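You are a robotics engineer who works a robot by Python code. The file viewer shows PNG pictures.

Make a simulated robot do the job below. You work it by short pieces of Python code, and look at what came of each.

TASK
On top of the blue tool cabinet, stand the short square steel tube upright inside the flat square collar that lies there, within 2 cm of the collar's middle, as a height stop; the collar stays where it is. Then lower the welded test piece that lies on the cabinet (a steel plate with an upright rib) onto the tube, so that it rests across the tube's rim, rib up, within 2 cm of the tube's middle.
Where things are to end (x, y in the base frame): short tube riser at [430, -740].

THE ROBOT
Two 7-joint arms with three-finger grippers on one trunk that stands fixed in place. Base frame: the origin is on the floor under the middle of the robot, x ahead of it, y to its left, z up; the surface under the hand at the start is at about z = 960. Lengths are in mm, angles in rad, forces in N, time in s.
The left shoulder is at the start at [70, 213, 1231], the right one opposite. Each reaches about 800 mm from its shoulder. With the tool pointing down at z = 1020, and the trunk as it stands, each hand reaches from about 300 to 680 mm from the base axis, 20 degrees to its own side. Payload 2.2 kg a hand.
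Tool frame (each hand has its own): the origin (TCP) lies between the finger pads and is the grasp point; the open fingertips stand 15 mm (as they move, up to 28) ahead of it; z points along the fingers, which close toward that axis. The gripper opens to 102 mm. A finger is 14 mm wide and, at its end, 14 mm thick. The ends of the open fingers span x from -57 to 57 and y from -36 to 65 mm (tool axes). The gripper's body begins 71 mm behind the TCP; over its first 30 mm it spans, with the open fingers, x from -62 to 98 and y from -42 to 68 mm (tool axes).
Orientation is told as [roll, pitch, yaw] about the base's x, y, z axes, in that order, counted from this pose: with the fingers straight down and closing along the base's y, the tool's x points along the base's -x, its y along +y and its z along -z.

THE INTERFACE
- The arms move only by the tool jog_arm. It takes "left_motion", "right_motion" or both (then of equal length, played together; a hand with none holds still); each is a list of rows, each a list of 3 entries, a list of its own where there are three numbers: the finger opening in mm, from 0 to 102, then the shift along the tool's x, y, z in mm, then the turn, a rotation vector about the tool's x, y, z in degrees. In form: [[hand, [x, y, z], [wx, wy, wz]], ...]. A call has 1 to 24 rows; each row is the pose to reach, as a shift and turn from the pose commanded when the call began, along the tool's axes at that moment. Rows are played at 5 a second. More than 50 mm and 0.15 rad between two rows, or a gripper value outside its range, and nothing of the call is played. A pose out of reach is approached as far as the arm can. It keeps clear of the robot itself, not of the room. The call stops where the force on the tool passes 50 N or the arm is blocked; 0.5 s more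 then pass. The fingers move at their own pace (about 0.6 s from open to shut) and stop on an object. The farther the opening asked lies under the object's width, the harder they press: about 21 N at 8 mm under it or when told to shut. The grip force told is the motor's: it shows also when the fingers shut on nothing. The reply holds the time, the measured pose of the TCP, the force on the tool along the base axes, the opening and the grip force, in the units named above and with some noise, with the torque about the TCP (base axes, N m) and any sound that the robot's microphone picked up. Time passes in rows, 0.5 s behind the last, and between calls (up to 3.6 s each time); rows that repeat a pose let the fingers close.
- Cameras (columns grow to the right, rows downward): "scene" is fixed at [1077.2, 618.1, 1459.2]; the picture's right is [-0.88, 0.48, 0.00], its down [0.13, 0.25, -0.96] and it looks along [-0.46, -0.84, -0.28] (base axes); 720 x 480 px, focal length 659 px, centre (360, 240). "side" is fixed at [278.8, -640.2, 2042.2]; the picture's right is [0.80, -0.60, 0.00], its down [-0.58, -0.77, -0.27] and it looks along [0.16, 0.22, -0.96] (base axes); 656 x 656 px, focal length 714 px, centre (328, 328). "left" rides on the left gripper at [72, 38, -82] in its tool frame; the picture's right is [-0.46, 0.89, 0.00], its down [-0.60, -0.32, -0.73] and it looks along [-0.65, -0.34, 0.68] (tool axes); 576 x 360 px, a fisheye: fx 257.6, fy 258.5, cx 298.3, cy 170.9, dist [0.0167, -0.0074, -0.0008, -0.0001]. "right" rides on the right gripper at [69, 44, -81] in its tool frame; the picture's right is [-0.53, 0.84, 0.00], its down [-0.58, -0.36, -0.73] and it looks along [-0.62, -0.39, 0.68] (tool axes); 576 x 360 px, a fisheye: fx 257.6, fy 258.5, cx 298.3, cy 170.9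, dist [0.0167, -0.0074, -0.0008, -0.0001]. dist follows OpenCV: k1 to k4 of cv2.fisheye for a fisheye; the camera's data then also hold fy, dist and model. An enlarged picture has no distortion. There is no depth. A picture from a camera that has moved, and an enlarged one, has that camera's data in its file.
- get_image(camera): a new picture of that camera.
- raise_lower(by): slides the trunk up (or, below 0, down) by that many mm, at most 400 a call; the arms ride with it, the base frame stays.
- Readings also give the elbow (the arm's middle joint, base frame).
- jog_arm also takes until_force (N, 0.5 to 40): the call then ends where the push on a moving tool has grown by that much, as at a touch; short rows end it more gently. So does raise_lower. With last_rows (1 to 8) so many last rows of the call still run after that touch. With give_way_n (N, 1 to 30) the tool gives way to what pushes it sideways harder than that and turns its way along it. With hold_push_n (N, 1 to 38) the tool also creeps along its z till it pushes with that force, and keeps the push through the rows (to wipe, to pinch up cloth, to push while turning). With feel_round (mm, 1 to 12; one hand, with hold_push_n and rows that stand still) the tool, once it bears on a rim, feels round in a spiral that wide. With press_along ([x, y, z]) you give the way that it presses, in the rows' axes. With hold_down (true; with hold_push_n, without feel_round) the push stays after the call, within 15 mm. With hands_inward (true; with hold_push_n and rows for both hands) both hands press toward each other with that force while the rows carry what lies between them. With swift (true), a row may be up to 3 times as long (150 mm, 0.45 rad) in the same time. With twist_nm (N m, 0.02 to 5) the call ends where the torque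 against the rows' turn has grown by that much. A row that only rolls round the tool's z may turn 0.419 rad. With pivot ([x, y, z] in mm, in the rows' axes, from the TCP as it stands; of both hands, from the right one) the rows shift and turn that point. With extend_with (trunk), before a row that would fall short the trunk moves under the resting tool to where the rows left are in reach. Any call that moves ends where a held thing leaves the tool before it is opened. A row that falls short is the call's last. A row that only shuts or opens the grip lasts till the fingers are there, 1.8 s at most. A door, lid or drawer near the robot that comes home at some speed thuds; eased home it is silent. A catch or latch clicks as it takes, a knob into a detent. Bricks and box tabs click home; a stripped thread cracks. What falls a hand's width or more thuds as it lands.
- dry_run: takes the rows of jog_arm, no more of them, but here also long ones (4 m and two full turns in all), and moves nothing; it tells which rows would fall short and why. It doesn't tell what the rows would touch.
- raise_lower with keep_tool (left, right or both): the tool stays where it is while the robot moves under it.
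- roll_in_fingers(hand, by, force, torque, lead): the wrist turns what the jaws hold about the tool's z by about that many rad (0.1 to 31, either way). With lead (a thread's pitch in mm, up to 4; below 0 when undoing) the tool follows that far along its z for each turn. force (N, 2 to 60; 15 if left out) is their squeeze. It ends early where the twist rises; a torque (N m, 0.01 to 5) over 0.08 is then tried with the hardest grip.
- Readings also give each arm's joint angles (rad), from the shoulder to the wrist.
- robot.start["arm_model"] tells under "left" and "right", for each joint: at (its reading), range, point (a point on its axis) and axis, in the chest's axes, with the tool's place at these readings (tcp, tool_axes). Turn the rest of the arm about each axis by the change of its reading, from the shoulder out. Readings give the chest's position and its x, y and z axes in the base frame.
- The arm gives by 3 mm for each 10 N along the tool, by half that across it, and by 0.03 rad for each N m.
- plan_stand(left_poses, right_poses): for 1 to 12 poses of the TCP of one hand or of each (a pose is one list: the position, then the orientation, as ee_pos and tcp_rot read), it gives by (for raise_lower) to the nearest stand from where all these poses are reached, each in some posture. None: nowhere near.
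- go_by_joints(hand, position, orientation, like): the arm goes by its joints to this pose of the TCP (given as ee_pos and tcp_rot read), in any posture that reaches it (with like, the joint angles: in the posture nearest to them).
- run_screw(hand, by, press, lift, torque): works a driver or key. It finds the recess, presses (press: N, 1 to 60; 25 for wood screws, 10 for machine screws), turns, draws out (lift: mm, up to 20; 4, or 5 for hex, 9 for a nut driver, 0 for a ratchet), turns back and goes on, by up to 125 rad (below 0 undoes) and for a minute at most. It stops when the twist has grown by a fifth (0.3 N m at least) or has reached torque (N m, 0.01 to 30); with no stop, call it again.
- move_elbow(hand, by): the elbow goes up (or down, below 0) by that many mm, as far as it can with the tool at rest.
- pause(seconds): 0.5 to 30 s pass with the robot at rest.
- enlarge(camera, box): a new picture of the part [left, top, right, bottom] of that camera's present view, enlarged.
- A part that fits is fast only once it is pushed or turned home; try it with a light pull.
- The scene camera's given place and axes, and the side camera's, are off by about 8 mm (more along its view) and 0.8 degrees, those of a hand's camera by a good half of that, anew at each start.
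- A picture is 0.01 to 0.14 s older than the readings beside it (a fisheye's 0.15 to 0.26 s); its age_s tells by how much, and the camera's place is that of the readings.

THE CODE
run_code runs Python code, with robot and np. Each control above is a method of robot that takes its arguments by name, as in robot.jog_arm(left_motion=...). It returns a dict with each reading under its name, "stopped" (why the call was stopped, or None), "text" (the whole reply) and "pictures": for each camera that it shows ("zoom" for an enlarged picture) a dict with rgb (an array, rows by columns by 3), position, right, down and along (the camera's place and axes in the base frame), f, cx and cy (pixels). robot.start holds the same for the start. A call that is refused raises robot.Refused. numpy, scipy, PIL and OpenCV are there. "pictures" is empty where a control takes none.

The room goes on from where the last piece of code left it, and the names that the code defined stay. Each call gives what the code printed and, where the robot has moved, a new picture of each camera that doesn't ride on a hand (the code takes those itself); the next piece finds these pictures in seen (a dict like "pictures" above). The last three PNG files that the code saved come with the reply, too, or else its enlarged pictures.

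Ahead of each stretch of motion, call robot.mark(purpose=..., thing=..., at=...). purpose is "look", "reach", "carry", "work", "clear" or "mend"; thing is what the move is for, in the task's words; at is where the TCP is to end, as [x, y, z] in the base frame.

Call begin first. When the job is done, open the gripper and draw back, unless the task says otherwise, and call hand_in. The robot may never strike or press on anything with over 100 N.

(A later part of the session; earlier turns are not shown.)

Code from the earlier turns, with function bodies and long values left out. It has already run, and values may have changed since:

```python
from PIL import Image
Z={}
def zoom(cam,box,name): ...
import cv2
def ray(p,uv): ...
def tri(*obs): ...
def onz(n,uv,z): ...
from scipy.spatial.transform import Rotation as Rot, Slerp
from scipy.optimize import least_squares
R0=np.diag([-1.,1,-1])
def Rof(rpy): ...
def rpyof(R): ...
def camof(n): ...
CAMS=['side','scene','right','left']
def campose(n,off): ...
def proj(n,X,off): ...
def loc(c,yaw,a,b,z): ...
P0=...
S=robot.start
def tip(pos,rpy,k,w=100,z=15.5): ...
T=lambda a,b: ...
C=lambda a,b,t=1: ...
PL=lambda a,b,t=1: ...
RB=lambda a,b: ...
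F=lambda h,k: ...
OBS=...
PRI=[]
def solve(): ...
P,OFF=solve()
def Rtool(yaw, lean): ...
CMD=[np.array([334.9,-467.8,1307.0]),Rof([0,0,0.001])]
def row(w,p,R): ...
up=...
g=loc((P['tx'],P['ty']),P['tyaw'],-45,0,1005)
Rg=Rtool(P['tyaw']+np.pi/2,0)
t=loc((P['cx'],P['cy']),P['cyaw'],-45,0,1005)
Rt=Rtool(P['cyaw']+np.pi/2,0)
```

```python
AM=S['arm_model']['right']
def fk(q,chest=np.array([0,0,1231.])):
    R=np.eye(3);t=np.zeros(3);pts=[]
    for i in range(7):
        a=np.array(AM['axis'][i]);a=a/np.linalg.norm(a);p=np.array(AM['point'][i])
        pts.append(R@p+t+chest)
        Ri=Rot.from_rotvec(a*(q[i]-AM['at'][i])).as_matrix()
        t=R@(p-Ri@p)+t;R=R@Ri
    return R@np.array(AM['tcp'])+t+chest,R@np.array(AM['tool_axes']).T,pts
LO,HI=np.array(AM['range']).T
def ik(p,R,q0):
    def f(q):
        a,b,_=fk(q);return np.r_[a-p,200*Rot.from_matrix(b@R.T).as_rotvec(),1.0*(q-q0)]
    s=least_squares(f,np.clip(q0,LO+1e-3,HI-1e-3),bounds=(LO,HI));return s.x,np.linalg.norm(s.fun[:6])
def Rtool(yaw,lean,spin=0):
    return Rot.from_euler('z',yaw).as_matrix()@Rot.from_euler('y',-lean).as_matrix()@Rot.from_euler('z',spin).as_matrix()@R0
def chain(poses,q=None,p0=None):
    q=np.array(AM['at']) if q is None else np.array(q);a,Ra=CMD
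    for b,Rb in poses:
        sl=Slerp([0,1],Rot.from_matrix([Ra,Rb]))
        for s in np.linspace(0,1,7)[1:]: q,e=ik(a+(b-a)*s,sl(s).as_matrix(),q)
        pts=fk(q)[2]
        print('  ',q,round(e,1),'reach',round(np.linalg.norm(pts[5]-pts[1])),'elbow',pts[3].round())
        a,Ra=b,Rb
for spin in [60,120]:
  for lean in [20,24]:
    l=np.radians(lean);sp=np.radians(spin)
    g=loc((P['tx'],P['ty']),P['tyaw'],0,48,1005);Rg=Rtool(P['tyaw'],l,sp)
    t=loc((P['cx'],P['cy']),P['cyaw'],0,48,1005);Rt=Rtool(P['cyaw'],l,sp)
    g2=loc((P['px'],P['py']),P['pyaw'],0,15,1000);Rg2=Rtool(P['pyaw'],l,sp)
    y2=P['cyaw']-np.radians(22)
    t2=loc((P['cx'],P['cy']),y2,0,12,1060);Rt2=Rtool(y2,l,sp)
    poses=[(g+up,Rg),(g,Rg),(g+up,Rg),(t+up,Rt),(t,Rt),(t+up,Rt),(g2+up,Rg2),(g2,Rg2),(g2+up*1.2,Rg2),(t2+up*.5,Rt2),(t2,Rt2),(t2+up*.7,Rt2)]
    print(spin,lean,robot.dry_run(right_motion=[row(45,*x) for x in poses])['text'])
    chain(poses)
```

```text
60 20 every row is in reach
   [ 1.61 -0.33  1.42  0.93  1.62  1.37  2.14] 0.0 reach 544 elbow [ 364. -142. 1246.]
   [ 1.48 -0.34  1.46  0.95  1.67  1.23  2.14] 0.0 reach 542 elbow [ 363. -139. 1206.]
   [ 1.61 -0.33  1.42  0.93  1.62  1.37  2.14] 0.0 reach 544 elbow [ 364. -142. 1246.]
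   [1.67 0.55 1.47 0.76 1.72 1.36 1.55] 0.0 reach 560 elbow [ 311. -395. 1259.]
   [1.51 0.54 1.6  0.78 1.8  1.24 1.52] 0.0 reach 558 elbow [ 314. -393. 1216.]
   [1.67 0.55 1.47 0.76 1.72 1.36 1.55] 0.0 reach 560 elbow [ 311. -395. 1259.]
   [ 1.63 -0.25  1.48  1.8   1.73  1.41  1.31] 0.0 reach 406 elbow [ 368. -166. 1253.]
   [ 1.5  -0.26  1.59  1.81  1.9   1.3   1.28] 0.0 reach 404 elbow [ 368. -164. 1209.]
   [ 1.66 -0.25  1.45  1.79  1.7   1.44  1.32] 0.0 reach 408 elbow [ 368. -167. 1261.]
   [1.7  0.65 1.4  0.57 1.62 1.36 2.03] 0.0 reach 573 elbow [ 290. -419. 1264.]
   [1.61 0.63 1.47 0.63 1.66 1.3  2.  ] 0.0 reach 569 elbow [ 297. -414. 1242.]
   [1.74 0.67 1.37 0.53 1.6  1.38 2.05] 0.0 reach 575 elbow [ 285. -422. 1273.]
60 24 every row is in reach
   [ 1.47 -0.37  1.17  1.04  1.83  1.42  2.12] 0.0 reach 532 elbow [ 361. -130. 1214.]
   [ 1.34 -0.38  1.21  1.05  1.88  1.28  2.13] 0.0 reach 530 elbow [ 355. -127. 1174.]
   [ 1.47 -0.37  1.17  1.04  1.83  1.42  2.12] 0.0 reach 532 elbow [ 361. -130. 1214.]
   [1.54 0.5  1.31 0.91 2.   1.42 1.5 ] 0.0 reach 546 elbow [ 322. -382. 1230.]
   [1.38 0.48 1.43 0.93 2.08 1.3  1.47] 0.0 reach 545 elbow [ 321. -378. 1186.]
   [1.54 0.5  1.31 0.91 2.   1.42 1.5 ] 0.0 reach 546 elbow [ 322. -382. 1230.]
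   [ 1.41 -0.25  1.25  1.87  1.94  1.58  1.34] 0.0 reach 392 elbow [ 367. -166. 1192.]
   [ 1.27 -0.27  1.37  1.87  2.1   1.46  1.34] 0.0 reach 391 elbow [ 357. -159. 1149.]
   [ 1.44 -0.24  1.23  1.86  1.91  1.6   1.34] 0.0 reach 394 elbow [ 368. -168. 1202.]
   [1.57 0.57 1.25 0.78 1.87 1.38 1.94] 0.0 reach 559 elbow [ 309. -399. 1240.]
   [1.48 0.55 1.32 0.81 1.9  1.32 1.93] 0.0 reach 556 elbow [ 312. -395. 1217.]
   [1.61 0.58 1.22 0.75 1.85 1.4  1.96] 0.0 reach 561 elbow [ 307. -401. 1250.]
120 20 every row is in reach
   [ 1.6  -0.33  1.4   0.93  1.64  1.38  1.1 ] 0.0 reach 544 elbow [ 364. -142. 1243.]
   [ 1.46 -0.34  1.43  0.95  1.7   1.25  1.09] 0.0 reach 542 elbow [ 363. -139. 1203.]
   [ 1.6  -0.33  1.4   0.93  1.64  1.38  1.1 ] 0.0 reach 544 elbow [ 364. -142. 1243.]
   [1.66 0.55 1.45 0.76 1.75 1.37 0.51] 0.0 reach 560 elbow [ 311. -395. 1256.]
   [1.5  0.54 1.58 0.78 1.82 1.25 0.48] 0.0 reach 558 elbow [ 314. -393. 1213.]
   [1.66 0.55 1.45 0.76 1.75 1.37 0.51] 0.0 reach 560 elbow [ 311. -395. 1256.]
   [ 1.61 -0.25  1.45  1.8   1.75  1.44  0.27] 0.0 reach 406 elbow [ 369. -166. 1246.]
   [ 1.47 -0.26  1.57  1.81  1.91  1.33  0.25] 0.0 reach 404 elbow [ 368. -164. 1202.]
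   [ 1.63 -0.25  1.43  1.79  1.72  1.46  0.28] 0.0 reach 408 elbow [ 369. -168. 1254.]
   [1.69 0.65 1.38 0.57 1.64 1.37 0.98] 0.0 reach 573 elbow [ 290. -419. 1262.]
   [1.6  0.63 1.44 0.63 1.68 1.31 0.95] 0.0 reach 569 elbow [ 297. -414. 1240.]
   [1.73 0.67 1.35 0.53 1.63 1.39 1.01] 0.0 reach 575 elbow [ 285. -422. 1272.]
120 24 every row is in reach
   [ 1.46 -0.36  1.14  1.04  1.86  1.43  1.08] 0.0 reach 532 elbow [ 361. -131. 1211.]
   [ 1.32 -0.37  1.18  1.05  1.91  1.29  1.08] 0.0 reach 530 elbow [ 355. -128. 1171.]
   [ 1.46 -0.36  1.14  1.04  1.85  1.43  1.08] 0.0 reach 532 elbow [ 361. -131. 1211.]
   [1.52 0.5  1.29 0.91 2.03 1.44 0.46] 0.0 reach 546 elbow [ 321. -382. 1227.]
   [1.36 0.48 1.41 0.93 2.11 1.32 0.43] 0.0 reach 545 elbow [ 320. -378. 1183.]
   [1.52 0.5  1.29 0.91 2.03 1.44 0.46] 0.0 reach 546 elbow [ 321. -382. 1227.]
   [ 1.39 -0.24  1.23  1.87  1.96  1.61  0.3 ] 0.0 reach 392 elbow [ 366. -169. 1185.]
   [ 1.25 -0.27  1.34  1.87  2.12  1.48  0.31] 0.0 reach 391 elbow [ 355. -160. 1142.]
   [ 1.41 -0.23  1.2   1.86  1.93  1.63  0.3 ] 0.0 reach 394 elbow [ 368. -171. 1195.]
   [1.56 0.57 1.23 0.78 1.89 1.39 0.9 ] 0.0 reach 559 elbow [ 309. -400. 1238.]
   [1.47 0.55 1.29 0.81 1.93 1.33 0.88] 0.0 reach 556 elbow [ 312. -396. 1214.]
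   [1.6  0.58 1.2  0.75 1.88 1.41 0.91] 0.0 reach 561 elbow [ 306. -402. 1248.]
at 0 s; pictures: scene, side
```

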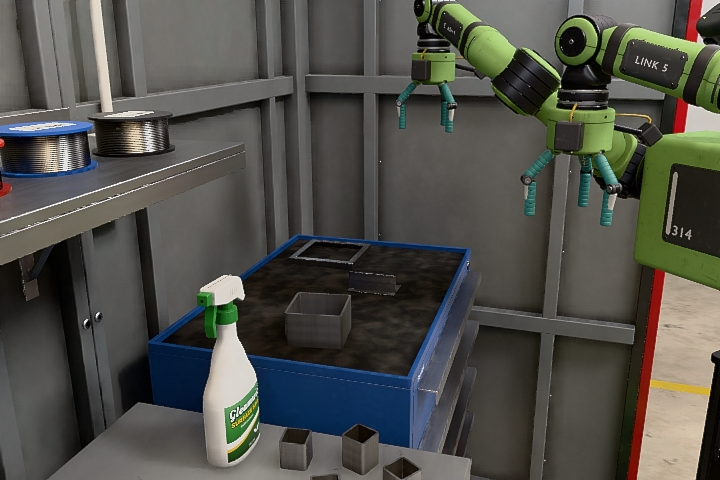

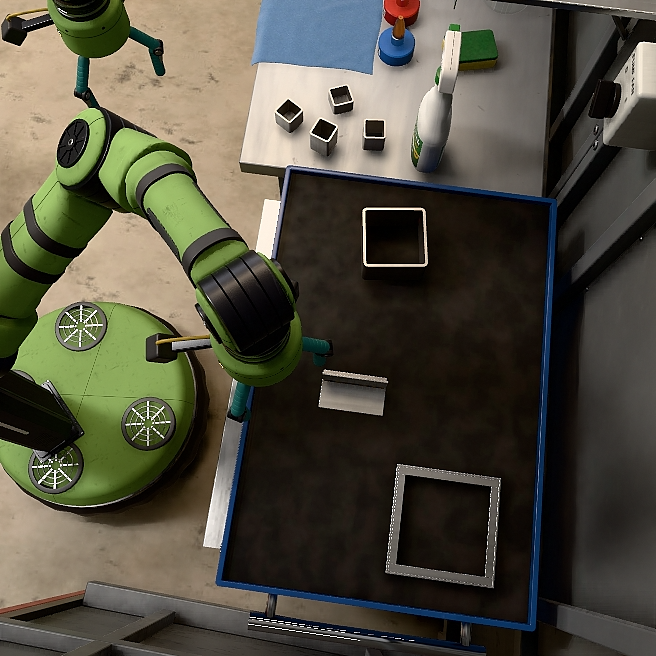

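```python
from scipy.interpolate import BSpline
W=[100.]
def path(ctrl,R1,n,w1=None,rspan=(0,.85),wspan=(0,.7)):
    """smooth B-spline from the commanded pose along control points; eased in and out"""
    pts=np.array([CMD[0]]+[np.array(c,float) for c in ctrl]);k=min(2,len(pts)-1)
    kn=np.r_[[0]*k,np.linspace(0,1,len(pts)-k+1),[1]*k]
    c=BSpline(kn,pts,k)(np.linspace(0,1,600));L=np.r_[0,np.cumsum(np.linalg.norm(np.diff(c,axis=0),axis=1))]
    sl=Slerp([0,1],Rot.from_matrix([CMD[1],R1]));w1=W[0] if w1 is None else w1
    e=lambda t,a=0,b=1:(lambda u:u*u*(3-2*u))(np.clip((t-a)/(b-a),0,1))
    out=[]
    for t in np.linspace(0,1,n+1)[1:]:
        out.append((W[0]+(w1-W[0])*e(t,*wspan),np.array([np.interp(e(t)*L[-1],L,c[:,i]) for i in range(3)]),sl(e(t,*rspan)).as_matrix()))
    return out
def show(r):
    print('t',r['clock'],'stopped',r['stopped'])
    for k in ['ee_pos','tcp_rot','contact_force','wrist_torque','width','finger_force','joint angles']: print('  ',k,r['right_'+k])
    print('   cmd',CMD[0],np.round(rpyof(CMD[1]),3).tolist(),'chest',r['chest position'])
def play(ps,**kw):
    r=robot.jog_arm(right_motion=[row(*p) for p in ps],**kw)
    if not r['stopped']: CMD[0],CMD[1]=np.array(ps[-1][1]),ps[-1][2];W[0]=ps[-1][0]
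    else: CMD[0],CMD[1]=np.array(r['right_ee_pos']),Rof(r['right_tcp_rot'])
    show(r);return r
def handpic(name):
    p=robot.get_image(camera='right')['pictures']['right'];Z[name]=p
    Image.fromarray(p['rgb']).resize((1152,720),Image.LANCZOS).save(name+'.png')
LEAN=np.radians(21);SPIN=np.radians(60)
g=loc((P['tx'],P['ty']),P['tyaw'],-2,51,1005);Rg=Rtool(P['tyaw'],LEAN,SPIN)
pre=g-Rg[:,2]*70
ps=path([g-Rg[:,2]*170,pre],Rg,17,w1=50)
print(robot.dry_run(right_motion=[row(*p) for p in ps]+[row(50,g,Rg)])['text'])
print([round(np.linalg.norm(b[1]-a[1])) for a,b in zip(ps,ps[1:])])
d=robot.dry_run(right_motion=[row(*p) for p in ps]+[row(50,g,Rg)])['text']
if 'every row' in d:
    robot.mark(purpose='reach',thing='short square steel tube',at=g.round().tolist())
    r=play(ps);print(r['text'])
    handpic('r1')
```

```text
every row is in reach
[12, 19, 25, 30, 34, 37, 38, 39, 38, 37, 34, 30, 25, 19, 12, 4]
t 4.2 stopped None
   ee_pos [647.8, -299.2, 1069.6]
   tcp_rot [-0.322, -0.18, 0.428]
   contact_force [0.9, -0.1, 0.5]
   wrist_torque [0.0, 0.01, -0.01]
   width 48.6
   finger_force 0.2
   joint angles [1.281, -0.346, 0.829, 1.15, 2.1, 1.632, 2.161]
   cmd [ 646.55 -298.62 1070.35] [-0.321, -0.18, 0.43] chest [0.9, 0.4, 1230.5]
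clock: 4.2
left_ee_pos: [413.0, -10.3, 1244.2]
left_tcp_rot: [-0.002, 0.0, 0.002]
left_contact_force: [-0.5, -0.6, 0.2]
left_wrist_torque: [0.01, 0.01, 0.0]
left_width: 100.0
left_finger_force: 0.0
left_joint angles: [2.072, 0.202, -1.459, 1.477, 2.051, -1.81, 1.361]
left_elbow: [331.1, 248.0, 1378.2]
right_ee_pos: [647.8, -299.2, 1069.6]
right_tcp_rot: [-0.322, -0.18, 0.428]
right_contact_force: [0.9, -0.1, 0.5]
right_wrist_torque: [0.0, 0.01, -0.01]
right_width: 48.6
right_finger_force: 0.2
right_joint angles: [1.281, -0.346, 0.829, 1.15, 2.1, 1.632, 2.161]
right_elbow: [354.5, -128.7, 1166.1]
right joints allow a turn about the tool's z of: [0.873, -5.411]
trunk travel left (down, up): [-769.0, 171.0]
chest position: [0.9, 0.4, 1230.5]
chest axes: [[1.0, 0.0, 0.0], [0.0, 1.0, 0.0], [0.0, 0.0, 1.0]]
at 4 s; pictures: scene, side, r1.png
```

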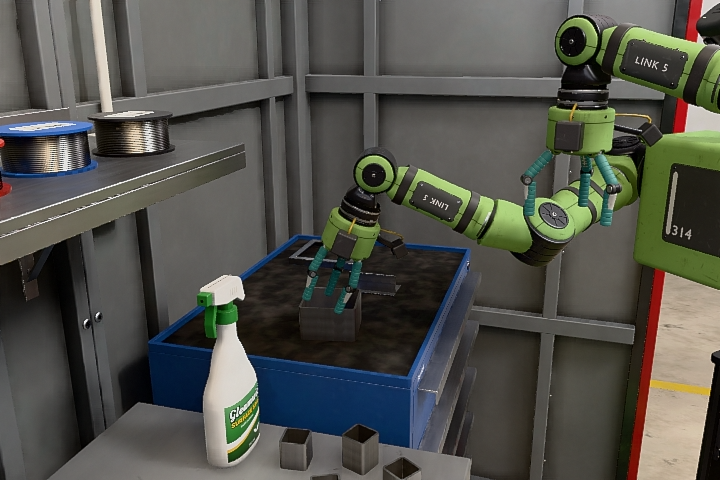

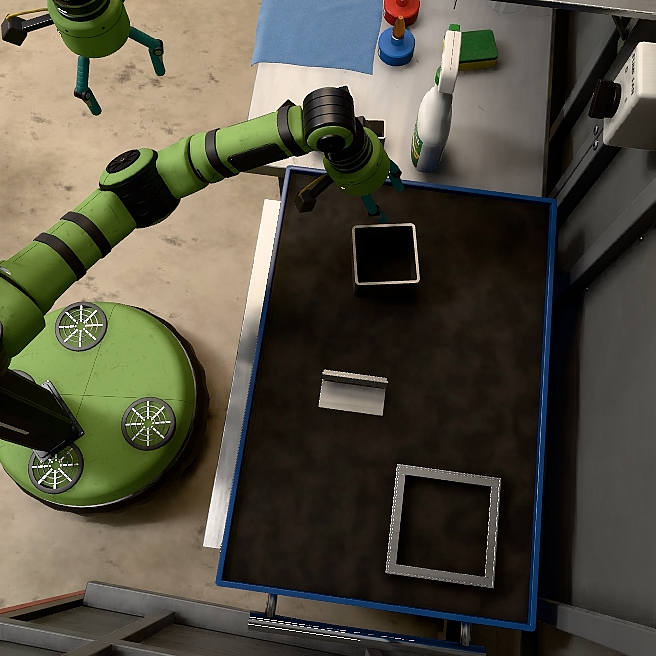

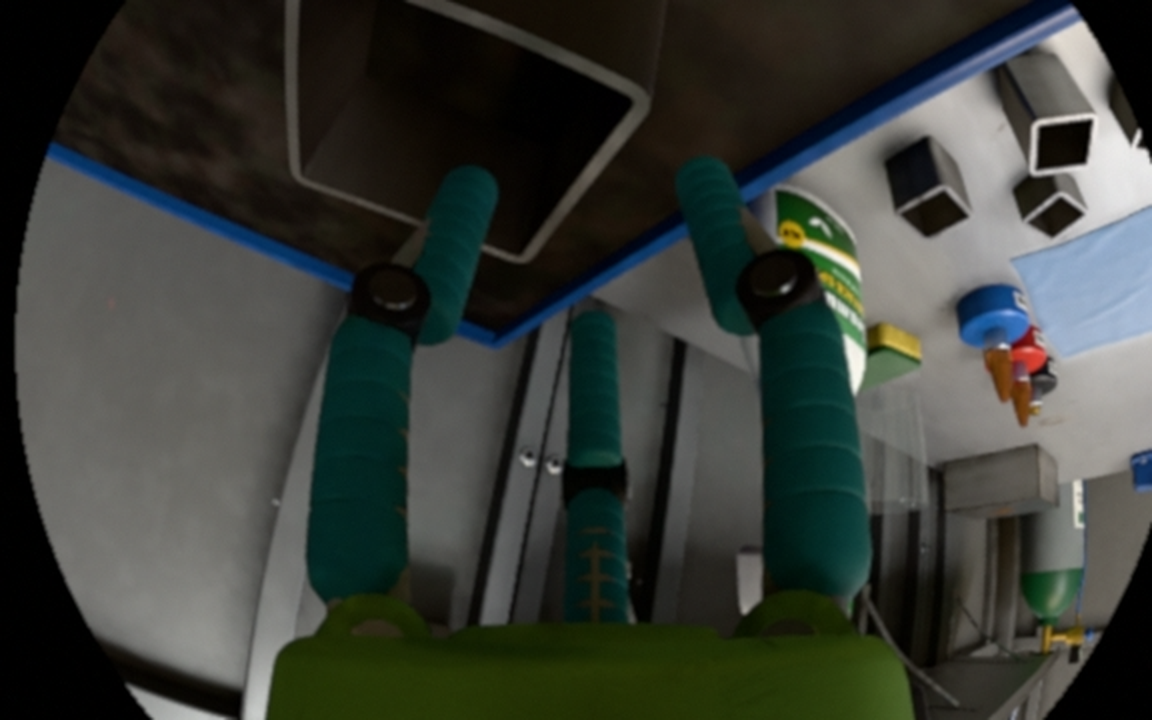

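```python
zoom('side',[332,200,442,310],'s_tube2')
zoom('scene',[270,270,390,350],'c_tube2')
zoom('right',[130,0,340,150],'r1_tube')
```

```text
s_tube2 (656, 656, 3) {'position': array([ 278.8, -640.2, 2042.2]), 'right': array([ 0.8, -0.6,  0. ]), 'down': array([-0.58, -0.77, -0.27]), 'along': array([ 0.16,  0.22, -0.96]), 'f': 4255.4, 'cx': -23.9, 'cy': 763.3, 'age_s': 0.044}
c_tube2 (480, 720, 3) {'position': array([1077.2,  618.1, 1459.2]), 'right': array([-0.88,  0.48,  0.  ]), 'down': array([ 0.13,  0.25, -0.96]), 'along': array([-0.46, -0.84, -0.28]), 'f': 3956.4, 'cx': 540.0, 'cy': -180.0, 'age_s': 0.04}
r1_tube (576, 576, 3) {'position': array([ 547.7, -270.1, 1120.7]), 'right': array([ 0.19,  0.97, -0.17]), 'down': array([0.43, 0.07, 0.9 ]), 'along': array([ 0.88, -0.24, -0.4 ]), 'f': 515.3, 'cx': 477.5, 'cy': 550.5, 'age_s': 0.238}
at 4 s; pictures: s_tube2.png, c_tube2.png, r1_tube.png
```

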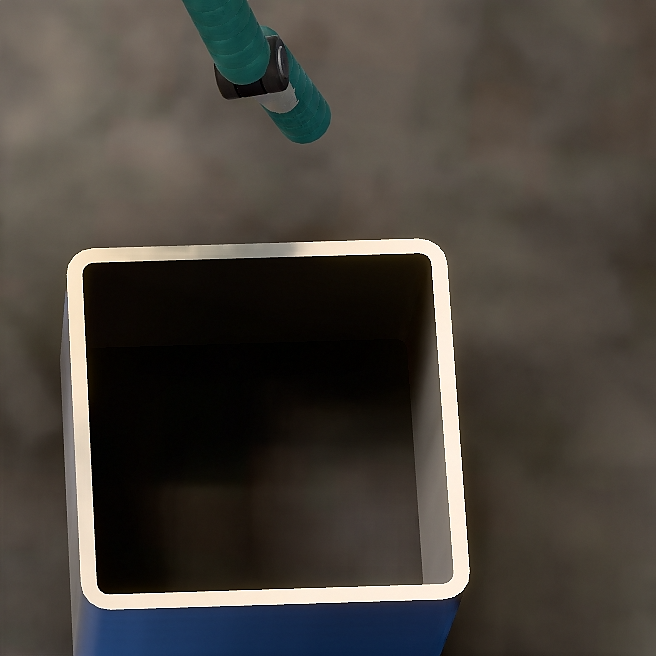

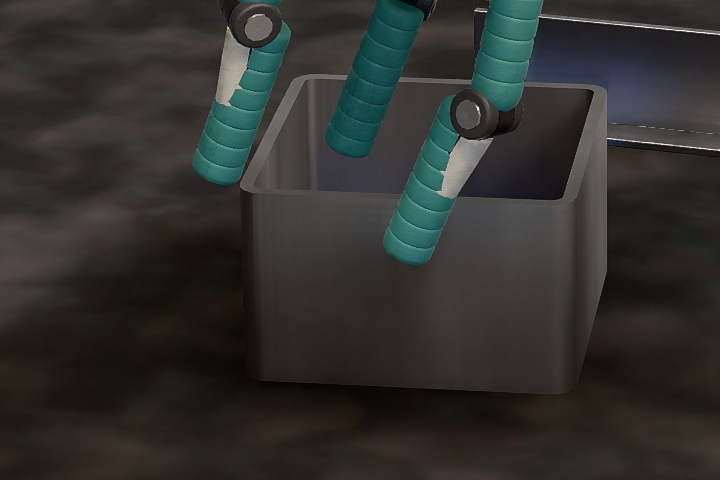

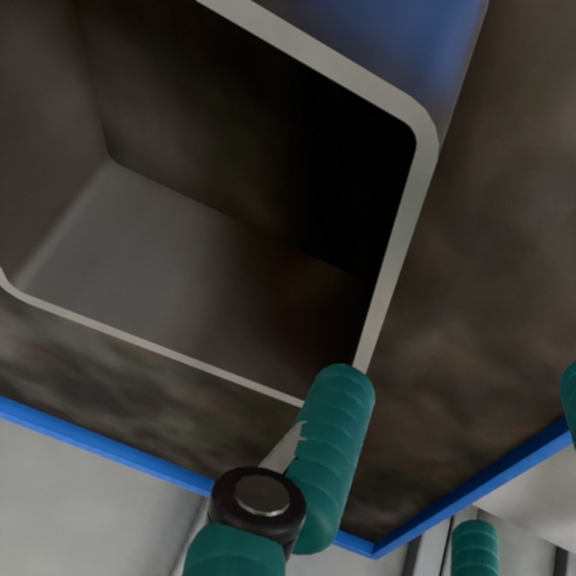

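```python
P0.update(P);P0.update(t2x=612,t2y=-368,t2yaw=-.61)
T2=lambda a,b:(lambda P:loc((P['t2x'],P['t2y']),P['t2yaw'],a*P['ts']/2,b*P['ts']/2,P['z0']+P['th']))
r1=r
P0['tz49']=25.
F1=lambda k:(lambda P:tip(r1['right_ee_pos'],r1['right_tcp_rot'],k,48.6,P['tz49']))
OBS+=[('s_tube2',(66.3,249.6),T2(-1,1),.4),('s_tube2',(444.8,237.5),T2(1,1),.4),('s_tube2',(470.5,598.5),T2(1,-1),.4),('s_tube2',(81.9,609.5),T2(-1,-1),.4),
('c_tube2',(572,206),T2(-1,1),.8),('c_tube2',(237,192),T2(1,1),.8),('c_tube2',(295,73),T2(1,-1),.8),('c_tube2',(609,86),T2(-1,-1),.8),
('r1_tube',(450,121),T2(-1,1),.7),
('c_tube2',(407,253),F1(0),1),('c_tube2',(215,173),F1(1),1),('c_tube2',(348,147),F1(2),1),('s_tube2',(305,119),F1(2),1)]
PRI.append(lambda P:[(P['ts']-100)/.3,(P['pl']-100)/.3,(P['th']-60)/.5])
P,OFF=solve()
def overlay(n,polys,name):
    im=Z[n]['rgb'].copy()
    for poly in polys:
        q=np.array([proj(n,x,OFF)[0] for x in poly])
        cv2.polylines(im,[(q*16).astype(np.int32)],True,(255,0,0),1,cv2.LINE_AA,4)
    Image.fromarray(im).save(name+'.png')
sq=[(-1,-1),(-1,1),(1,1),(1,-1)]
overlay('r1_tube',[[T2(a,b)(P) for a,b in sq],[T2(a*.92,b*.92)(P) for a,b in sq]],'ov')
```

```text
{'z0': (np.float64(963.101), np.float64(0.86)), 'tx': (np.float64(644.574), np.float64(0.57)), 'ty': (np.float64(-350.792), np.float64(0.63)), 'tyaw': (np.float64(-0.649), np.float64(0.0)), 'ts': (np.float64(100.266), np.float64(0.19)), 'th': (np.float64(59.882), np.float64(0.38)), 'cx': (np.float64(431.543), np.float64(0.85)), 'cy': (np.float64(-737.005), np.float64(1.06)), 'cyaw': (np.float64(-0.789), np.float64(0.0)), 'cs': (np.float64(155.183), np.float64(0.39)), 'ch': (np.float64(15.632), np.float64(0.48)), 'px': (np.float64(448.119), np.float64(0.62)), 'py': (np.float64(-499.504), np.float64(0.68)),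 'pyaw': (np.float64(-0.784), np.float64(0.0)), 'pl': (np.float64(100.247), np.float64(0.2)), 'pw': (np.float64(60.308), np.float64(0.32)), 'pt': (np.float64(1.895), np.float64(0.45)), 'ro': (np.float64(14.723), np.float64(0.25)), 'rh': (np.float64(38.757), np.float64(0.48)), 'rt': (np.float64(2.694), np.float64(0.32)), 't2x': (np.float64(586.811), np.float64(0.52)), 't2y': (np.float64(-377.737), np.float64(0.58)), 't2yaw': (np.float64(-0.627), np.float64(0.0)), 'tz49': (np.float64(25.309), np.float64(1.03))}
side [ -6.5   10.99 -15.49] [ 1.27  0.93 -0.02]
scene [-5.96  0.78 -9.49] [-0.51 -0.11  0.52]
right [ -9.98  -5.8  -10.92] [-1.82  2.17  1.63]
left [ 3.74  3.72 -4.45] [-0.39  0.25 -0.02]
rms 1.9357520536484636 [('s_collar', (542, 604), array([-0. ,  1.6])), ('r0_collar', (454, 471), array([ 0.1, -5.1])), ('r0_collar', (148, 423), array([0. , 1.6])), ('s_piece', (142, 177), array([-1.6, -0.9])), ('r0_piece', (382, 188), array([-0.4,  1.6])), ('r0_piece', (299, 447), array([-1.3, -2.2])), ('r0_piece', (211, 146), array([0.9, 2.7])), ('r0_piece', (356, 222), array([0.7, 3. ])), ('r0_piece', (349, 220), array([0.1, 3.1])), ('r0_piece', (272, 492), array([-0. , -1.6])), ('r0_piece', (265, 491), array([ 0.2, -1.8])), ('s_lh', (551, 339), array([-0. ,  7.3])), ('s_rh', (489, 249), array([0.2, 1.9])), ('r0_f2', (277, 172), array([ 6.7, -0. ])), ('r0_f1', (190, 222), array([-0.5,  8.7])), ('s_tube2', (66.3, 249.6), array([ 1.5, -3.5])), ('s_tube2', (444.8, 237.5), array([2.2, 0.3])), ('s_tube2', (81.9, 609.5), array([-0.7, -3.5])), ('c_tube2', (237, 192), array([-2.3,  0.1])), ('r1_tube', (450, 121), array([ -7.7, -10.1])), ('c_tube2', (407, 253), array([-0.4, -1.7])), ('c_tube2', (215, 173), array([ 2.1, -0.4])), ('s_tube2', (305, 119), array([0.6, 5.8]))]
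at 4 s; pictures: ov.png
```

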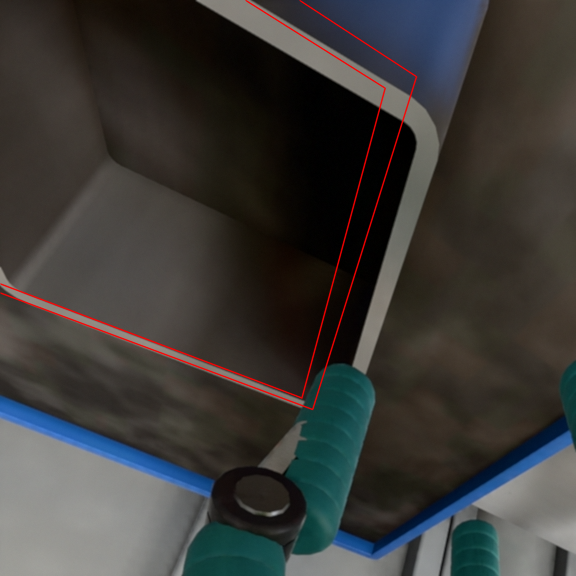

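```python
OBS=[o for o in OBS if o[0]!='r1_tube']
P,OFF=solve()
for i in range(2):
    r=robot.get_image(camera='side');print({k:v for k,v in r.items() if k not in('pictures',)})
Image.fromarray(r['pictures']['side']['rgb']).save('side_now.png')
zoom('side',[312,210,442,340],'s_tube3')
zoom('right',[100,0,340,150],'r1_tube3')
```

```text
{'z0': (np.float64(959.011), np.float64(0.9)), 'tx': (np.float64(640.778), np.float64(0.59)), 'ty': (np.float64(-356.439), np.float64(0.68)), 'tyaw': (np.float64(-0.648), np.float64(0.0)), 'ts': (np.float64(99.993), np.float64(0.19)), 'th': (np.float64(59.906), np.float64(0.38)), 'cx': (np.float64(428.757), np.float64(0.87)), 'cy': (np.float64(-743.483), np.float64(1.1)), 'cyaw': (np.float64(-0.787), np.float64(0.0)), 'cs': (np.float64(155.905), np.float64(0.39)), 'ch': (np.float64(15.342), np.float64(0.48)), 'px': (np.float64(444.582), np.float64(0.64)), 'py': (np.float64(-505.444), np.float64(0.73)), 'pyaw': (np.float64(-0.785), np.float64(0.0)), 'pl': (np.float64(99.821), np.float64(0.2)), 'pw': (np.float64(59.77), np.float64(0.32)), 'pt': (np.float64(2.181), np.float64(0.45)), 'ro': (np.float64(15.457), np.float64(0.25)), 'rh': (np.float64(39.458), np.float64(0.49)), 'rt': (np.float64(2.657), np.float64(0.32)), 't2x': (np.float64(582.571), np.float64(0.55)), 't2y': (np.float64(-383.634), np.float64(0.65)), 't2yaw': (np.float64(-0.615), np.float64(0.0)), 'tz49': (np.float64(27.185), np.float64(1.05))}
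side [ -3.94   0.3  -14.97] [ 0.34  0.82 -0.05]
scene [-3.78  0.32 -8.6 ] [-0.59 -0.2   0.37]
right [1.43 1.72 2.52] [-0.25  0.38  0.25]
left [-0.38  1.94 -2.72] [-0.21  0.02  0.02]
rms 0.516735147565152 [('c_rh', (193, 410), array([1.7, 0. ])), ('s_lh', (551, 339), array([-1.6,  1.3])), ('c_tube2', (407, 253), array([-1.8, -1.1]))]
{'stopped': None, 'text': 'taken', 'taken': ''}
{'stopped': None, 'text': 'taken', 'taken': ''}
s_tube3 (656, 656, 3) {'position': array([ 278.8, -640.2, 2042.2]), 'right': array([ 0.8, -0.6,  0. ]), 'down': array([-0.58, -0.77, -0.27]), 'along': array([ 0.16,  0.22, -0.96]), 'f': 3600.7, 'cx': 80.7, 'cy': 595.4, 'age_s': 0.044}
r1_tube3 (576, 576, 3) {'position': array([ 547.7, -270.1, 1120.7]), 'right': array([ 0.19,  0.97, -0.17]), 'down': array([0.43, 0.07, 0.9 ]), 'along': array([ 0.88, -0.24, -0.4 ]), 'f': 414.7, 'cx': 496.6, 'cy': 518.2, 'age_s': 0.238}
at 4 s; pictures: side_now.png, s_tube3.png, r1_tube3.png
```

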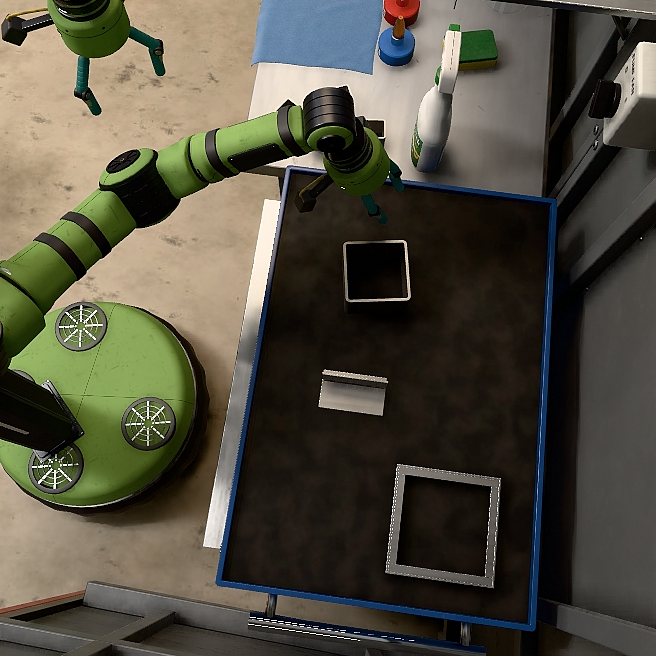

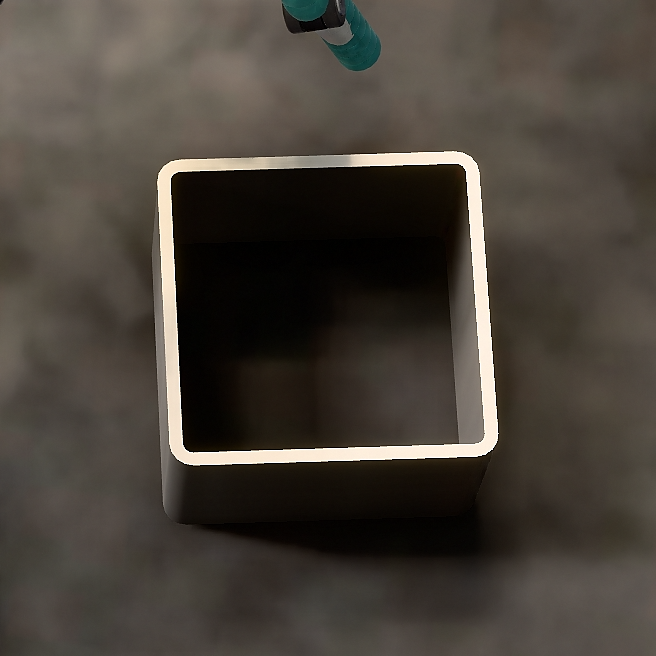

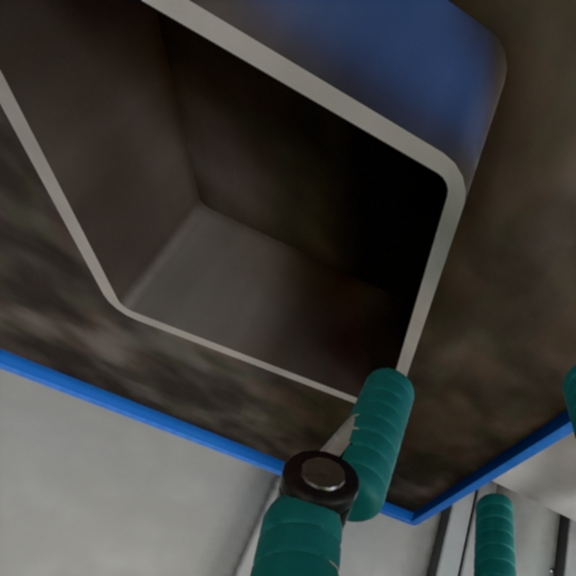

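```python
r=robot.pause(seconds=0.6);show(r)
zoom('side',[312,210,442,340],'s_tube4')
zoom('scene',[270,270,390,350],'c_tube4')
zoom('right',[100,0,340,150],'r1_tube4')
```

```text
t 5.0 stopped None
   ee_pos [648.0, -299.2, 1070.1]
   tcp_rot [-0.322, -0.18, 0.428]
   contact_force [-0.1, -0.2, -0.2]
   wrist_torque [-0.01, 0.02, 0.02]
   width 48.6
   finger_force 0.0
   joint angles [1.281, -0.346, 0.829, 1.15, 2.1, 1.632, 2.161]
   cmd [ 646.55 -298.62 1070.35] [-0.321, -0.18, 0.43] chest [0.9, 0.4, 1230.5]
s_tube4 (656, 656, 3) {'position': array([ 278.8, -640.2, 2042.2]), 'right': array([ 0.8, -0.6,  0. ]), 'down': array([-0.58, -0.77, -0.27]), 'along': array([ 0.16,  0.22, -0.96]), 'f': 3600.7, 'cx': 80.7, 'cy': 595.4, 'age_s': 0.044}
c_tube4 (480, 720, 3) {'position': array([1077.2,  618.1, 1459.2]), 'right': array([-0.88,  0.48,  0.  ]), 'down': array([ 0.13,  0.25, -0.96]), 'along': array([-0.46, -0.84, -0.28]), 'f': 3956.4, 'cx': 540.0, 'cy': -180.0, 'age_s': 0.04}
r1_tube4 (576, 576, 3) {'position': array([ 547.6, -270.1, 1121. ]), 'right': array([ 0.19,  0.97, -0.17]), 'down': array([0.43, 0.07, 0.9 ]), 'along': array([ 0.88, -0.24, -0.4 ]), 'f': 414.7, 'cx': 496.6, 'cy': 518.2, 'age_s': 0.238}
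at 5 s; pictures: scene, side, s_tube4.png, c_tube4.png, r1_tube4.png
```

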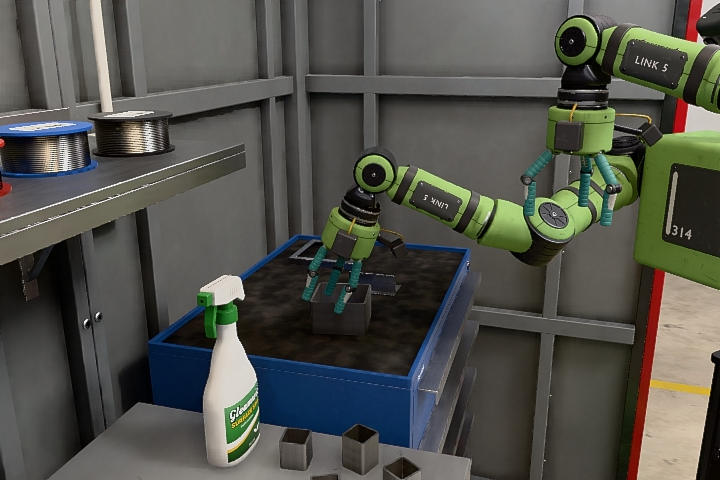

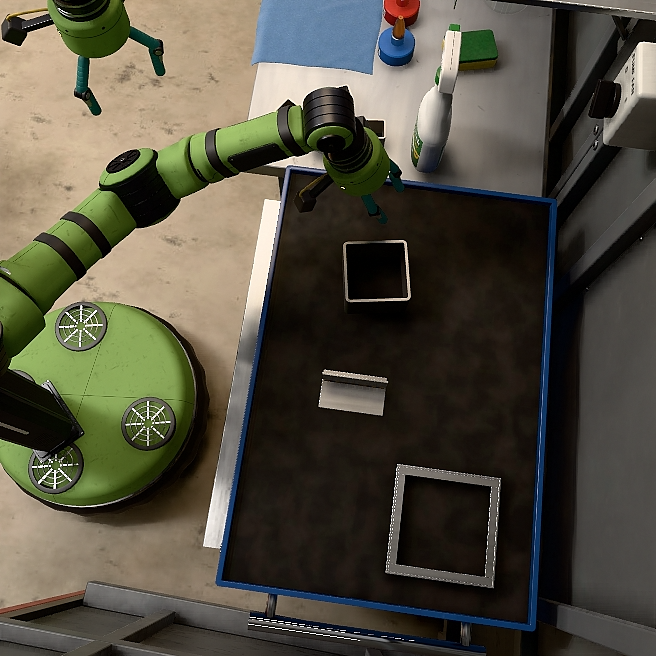

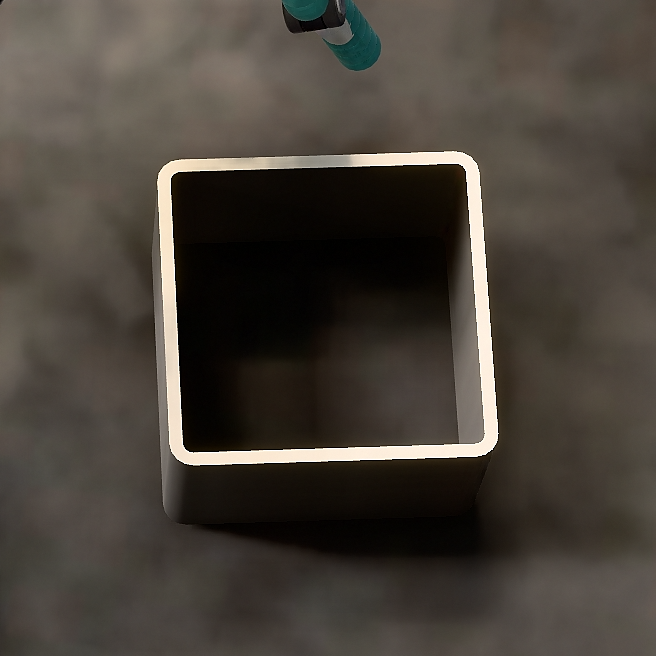

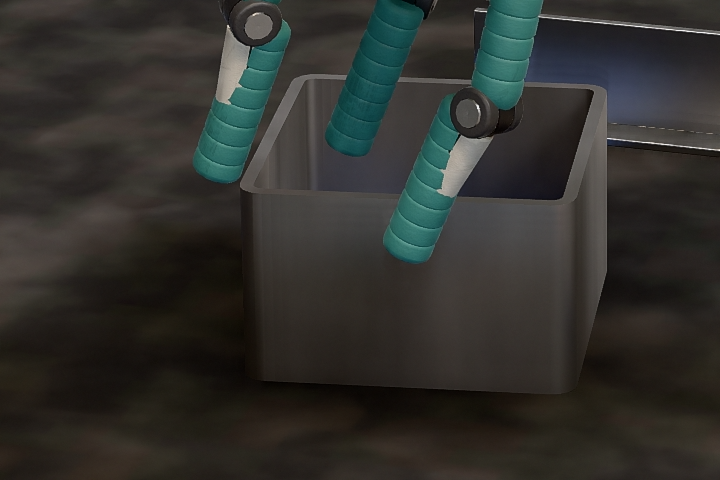

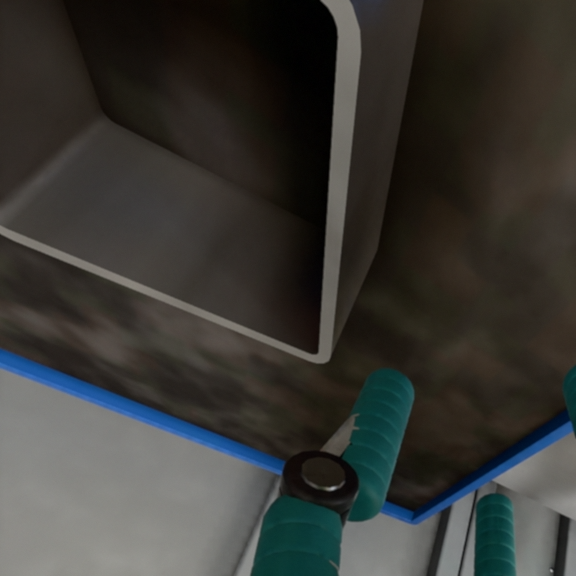

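```python
OBS+=[('r1_tube4',(330,367),T2(1,1),.4)]
P,OFF=solve()
overlay('r1_tube4',[[T2(a,b)(P) for a,b in sq],[T2(a*.92,b*.92)(P) for a,b in sq],[T2(a,b)(P)-[0,0,60] for a,b in sq]],'ov')
```

```text
{'z0': (np.float64(958.591), np.float64(0.8)), 'tx': (np.float64(640.904), np.float64(0.56)), 'ty': (np.float64(-356.269), np.float64(0.63)), 'tyaw': (np.float64(-0.648), np.float64(0.0)), 'ts': (np.float64(100.046), np.float64(0.19)), 'th': (np.float64(59.865), np.float64(0.38)), 'cx': (np.float64(428.739), np.float64(0.86)), 'cy': (np.float64(-743.602), np.float64(1.06)), 'cyaw': (np.float64(-0.786), np.float64(0.0)), 'cs': (np.float64(156.001), np.float64(0.38)), 'ch': (np.float64(15.387), np.float64(0.48)), 'px': (np.float64(444.547), np.float64(0.61)), 'py': (np.float64(-505.405), np.float64(0.69)), 'pyaw': (np.float64(-0.784), np.float64(0.0)), 'pl': (np.float64(99.887), np.float64(0.2)), 'pw': (np.float64(59.845), np.float64(0.32)), 'pt': (np.float64(2.227), np.float64(0.45)), 'ro': (np.float64(15.468), np.float64(0.24)), 'rh': (np.float64(39.568), np.float64(0.48)), 'rt': (np.float64(2.666), np.float64(0.32)), 't2x': (np.float64(582.671), np.float64(0.51)), 't2y': (np.float64(-383.444), np.float64(0.58)), 't2yaw': (np.float64(-0.615), np.float64(0.0)), 'tz49': (np.float64(27.623), np.float64(0.98))}
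side [ -3.76   0.12 -15.32] [ 0.33  0.81 -0.05]
scene [-4.14  0.72 -9.48] [-0.58 -0.19  0.33]
right [0.71 2.18 2.  ] [-0.2   0.46  0.26]
left [-0.2   1.72 -2.68] [-0.2   0.03  0.02]
rms 0.5231350466393201 [('c_rh', (193, 410), array([ 1.9, -0.1])), ('c_tube2', (407, 253), array([-1.9, -1.2]))]
at 5 s; pictures: ov.png
```

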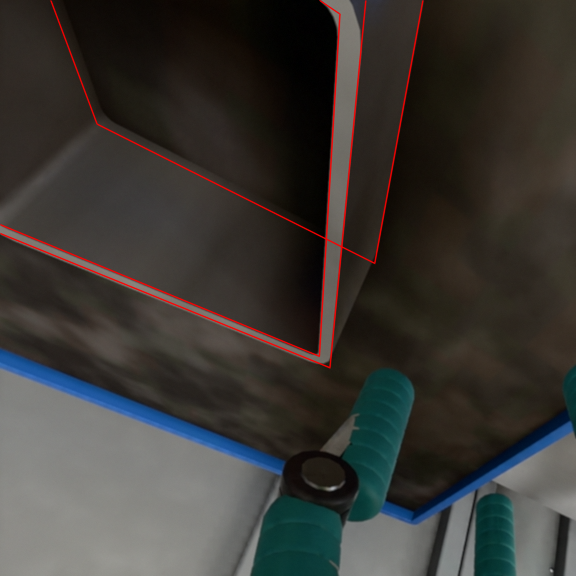

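```python
CMD[0]=np.array([647.9,-299.2,1070.0])
g=loc((P['t2x'],P['t2y']),P['t2yaw'],-2,51,1004);Rg=Rtool(P['t2yaw'],LEAN,SPIN)
c1=loc((P['t2x'],P['t2y']),P['t2yaw'],-4,51,1074)
ps=path([c1,g],Rg,9,w1=50,rspan=(0,.6))
d=robot.dry_run(right_motion=[row(*p) for p in ps])['text'];print(d)
if 'every row' in d:
    robot.mark(purpose='reach',thing='short square steel tube',at=g.round().tolist())
    r=play(ps)
    handpic('r2');zoom('scene',[280,270,400,350],'c_g');zoom('side',[312,190,442,320],'s_g')
```

```text
every row is in reach
t 7.2 stopped None
   ee_pos [609.6, -341.7, 1004.0]
   tcp_rot [-0.324, -0.18, 0.463]
   contact_force [-0.6, -0.2, -0.1]
   wrist_torque [-0.02, 0.01, -0.01]
   width 48.6
   finger_force 0.0
   joint angles [1.059, -0.316, 0.798, 1.381, 2.258, 1.62, 1.988]
   cmd [ 610.45 -340.62 1004.  ] [-0.321, -0.18, 0.462] chest [0.9, 0.3, 1230.4]
c_g (480, 720, 3) {'position': array([1077.2,  618.1, 1459.2]), 'right': array([-0.88,  0.48,  0.  ]), 'down': array([ 0.13,  0.25, -0.96]), 'along': array([-0.46, -0.84, -0.28]), 'f': 3956.4, 'cx': 480.0, 'cy': -180.0, 'age_s': 0.042}
s_g (656, 656, 3) {'position': array([ 278.8, -640.2, 2042.2]), 'right': array([ 0.8, -0.6,  0. ]), 'down': array([-0.58, -0.77, -0.27]), 'along': array([ 0.16,  0.22, -0.96]), 'f': 3600.7, 'cx': 80.7, 'cy': 696.4, 'age_s': 0.046}
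at 7 s; pictures: scene, side, r2.png, c_g.png, s_g.png
```

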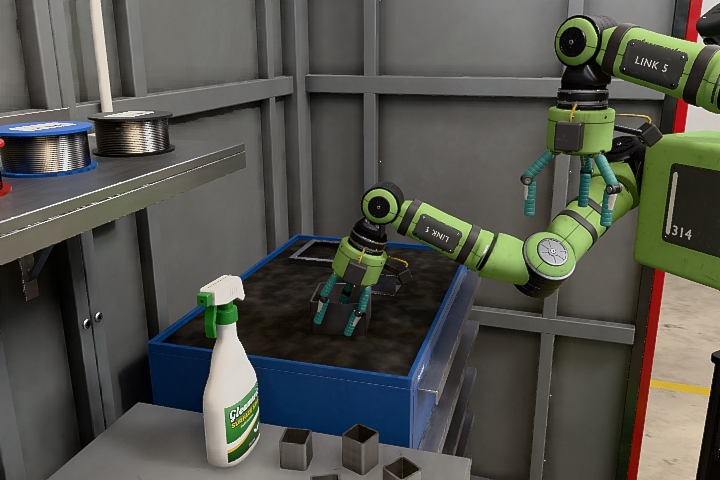

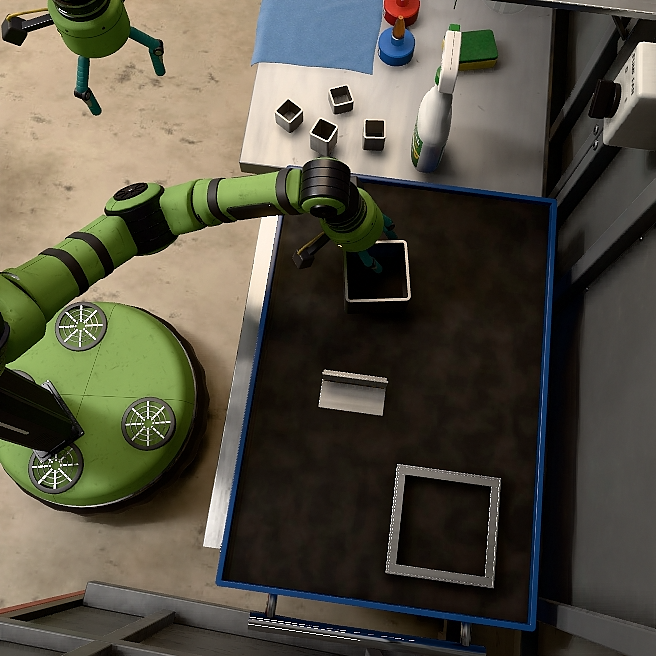

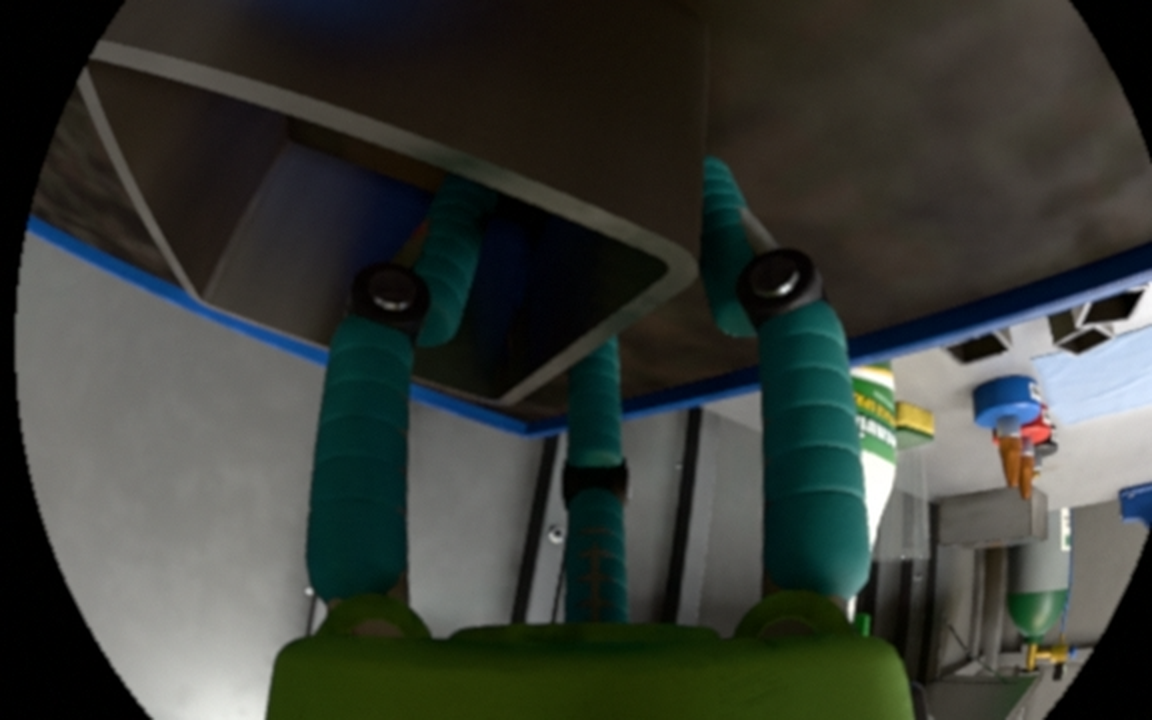

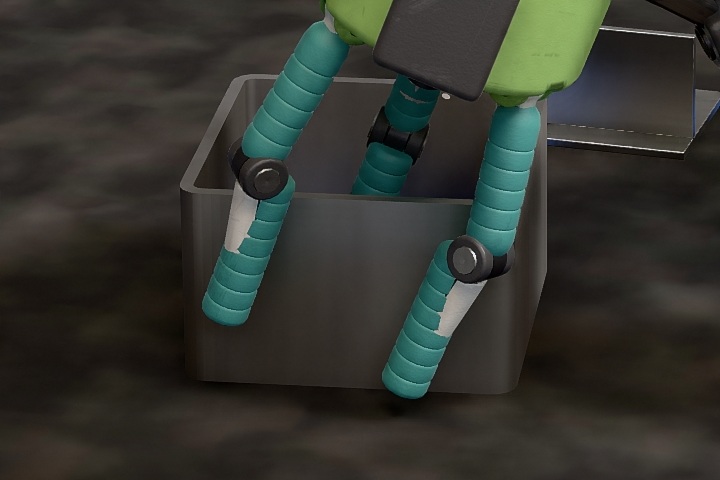

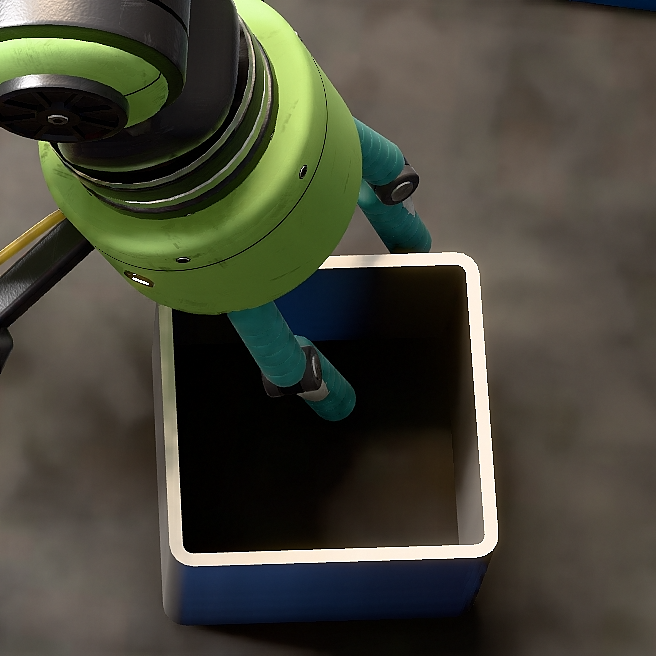

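```python
CMD[0]=np.array([609.9,-341.2,1004.0])
r=play([(0,CMD[0],CMD[1])]*2)
rg=r
if r['right_finger_force']>10:
    t=loc((P['cx'],P['cy']),P['cyaw'],-2,51,1004);Rt=Rtool(P['cyaw'],LEAN,SPIN)
    robot.mark(purpose='carry',thing='short square steel tube',at=t.round().tolist())
    r=play(path([CMD[0]+[0,0,55],CMD[0]+[-3,-14,70]],CMD[1],7))
handpic('r3');zoom('scene',[270,240,405,330],'c_l');zoom('side',[312,190,442,320],'s_l')
```

```text
t 8.2 stopped None
   ee_pos [608.7, -340.2, 1003.6]
   tcp_rot [-0.324, -0.182, 0.463]
   contact_force [-0.2, 0.6, 0.3]
   wrist_torque [0.03, 0.0, 0.01]
   width 7.4
   finger_force 20.8
   joint angles [1.059, -0.314, 0.796, 1.379, 2.26, 1.62, 1.99]
   cmd [ 609.9 -341.2 1004. ] [-0.321, -0.18, 0.462] chest [0.9, 0.4, 1230.4]
t 11.0 stopped None
   ee_pos [606.4, -354.4, 1073.1]
   tcp_rot [-0.321, -0.178, 0.466]
   contact_force [-0.1, 1.2, -7.0]
   wrist_torque [0.31, -0.19, 0.01]
   width 7.4
   finger_force 20.8
   joint angles [1.199, -0.278, 0.784, 1.379, 2.194, 1.747, 1.932]
   cmd [ 606.9 -355.2 1074. ] [-0.321, -0.18, 0.462] chest [0.4, -0.9, 1232.1]
c_l (480, 720, 3) {'position': array([1077.2,  618.1, 1459.2]), 'right': array([-0.88,  0.48,  0.  ]), 'down': array([ 0.13,  0.25, -0.96]), 'along': array([-0.46, -0.84, -0.28]), 'f': 3516.8, 'cx': 480.0, 'cy': 0.0, 'age_s': 0.04}
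s_l (656, 656, 3) {'position': array([ 278.8, -640.2, 2042.2]), 'right': array([ 0.8, -0.6,  0. ]), 'down': array([-0.58, -0.77, -0.27]), 'along': array([ 0.16,  0.22, -0.96]), 'f': 3600.7, 'cx': 80.7, 'cy': 696.4, 'age_s': 0.044}
at 11 s; pictures: scene, side, r3.png, c_l.png, s_l.png
```

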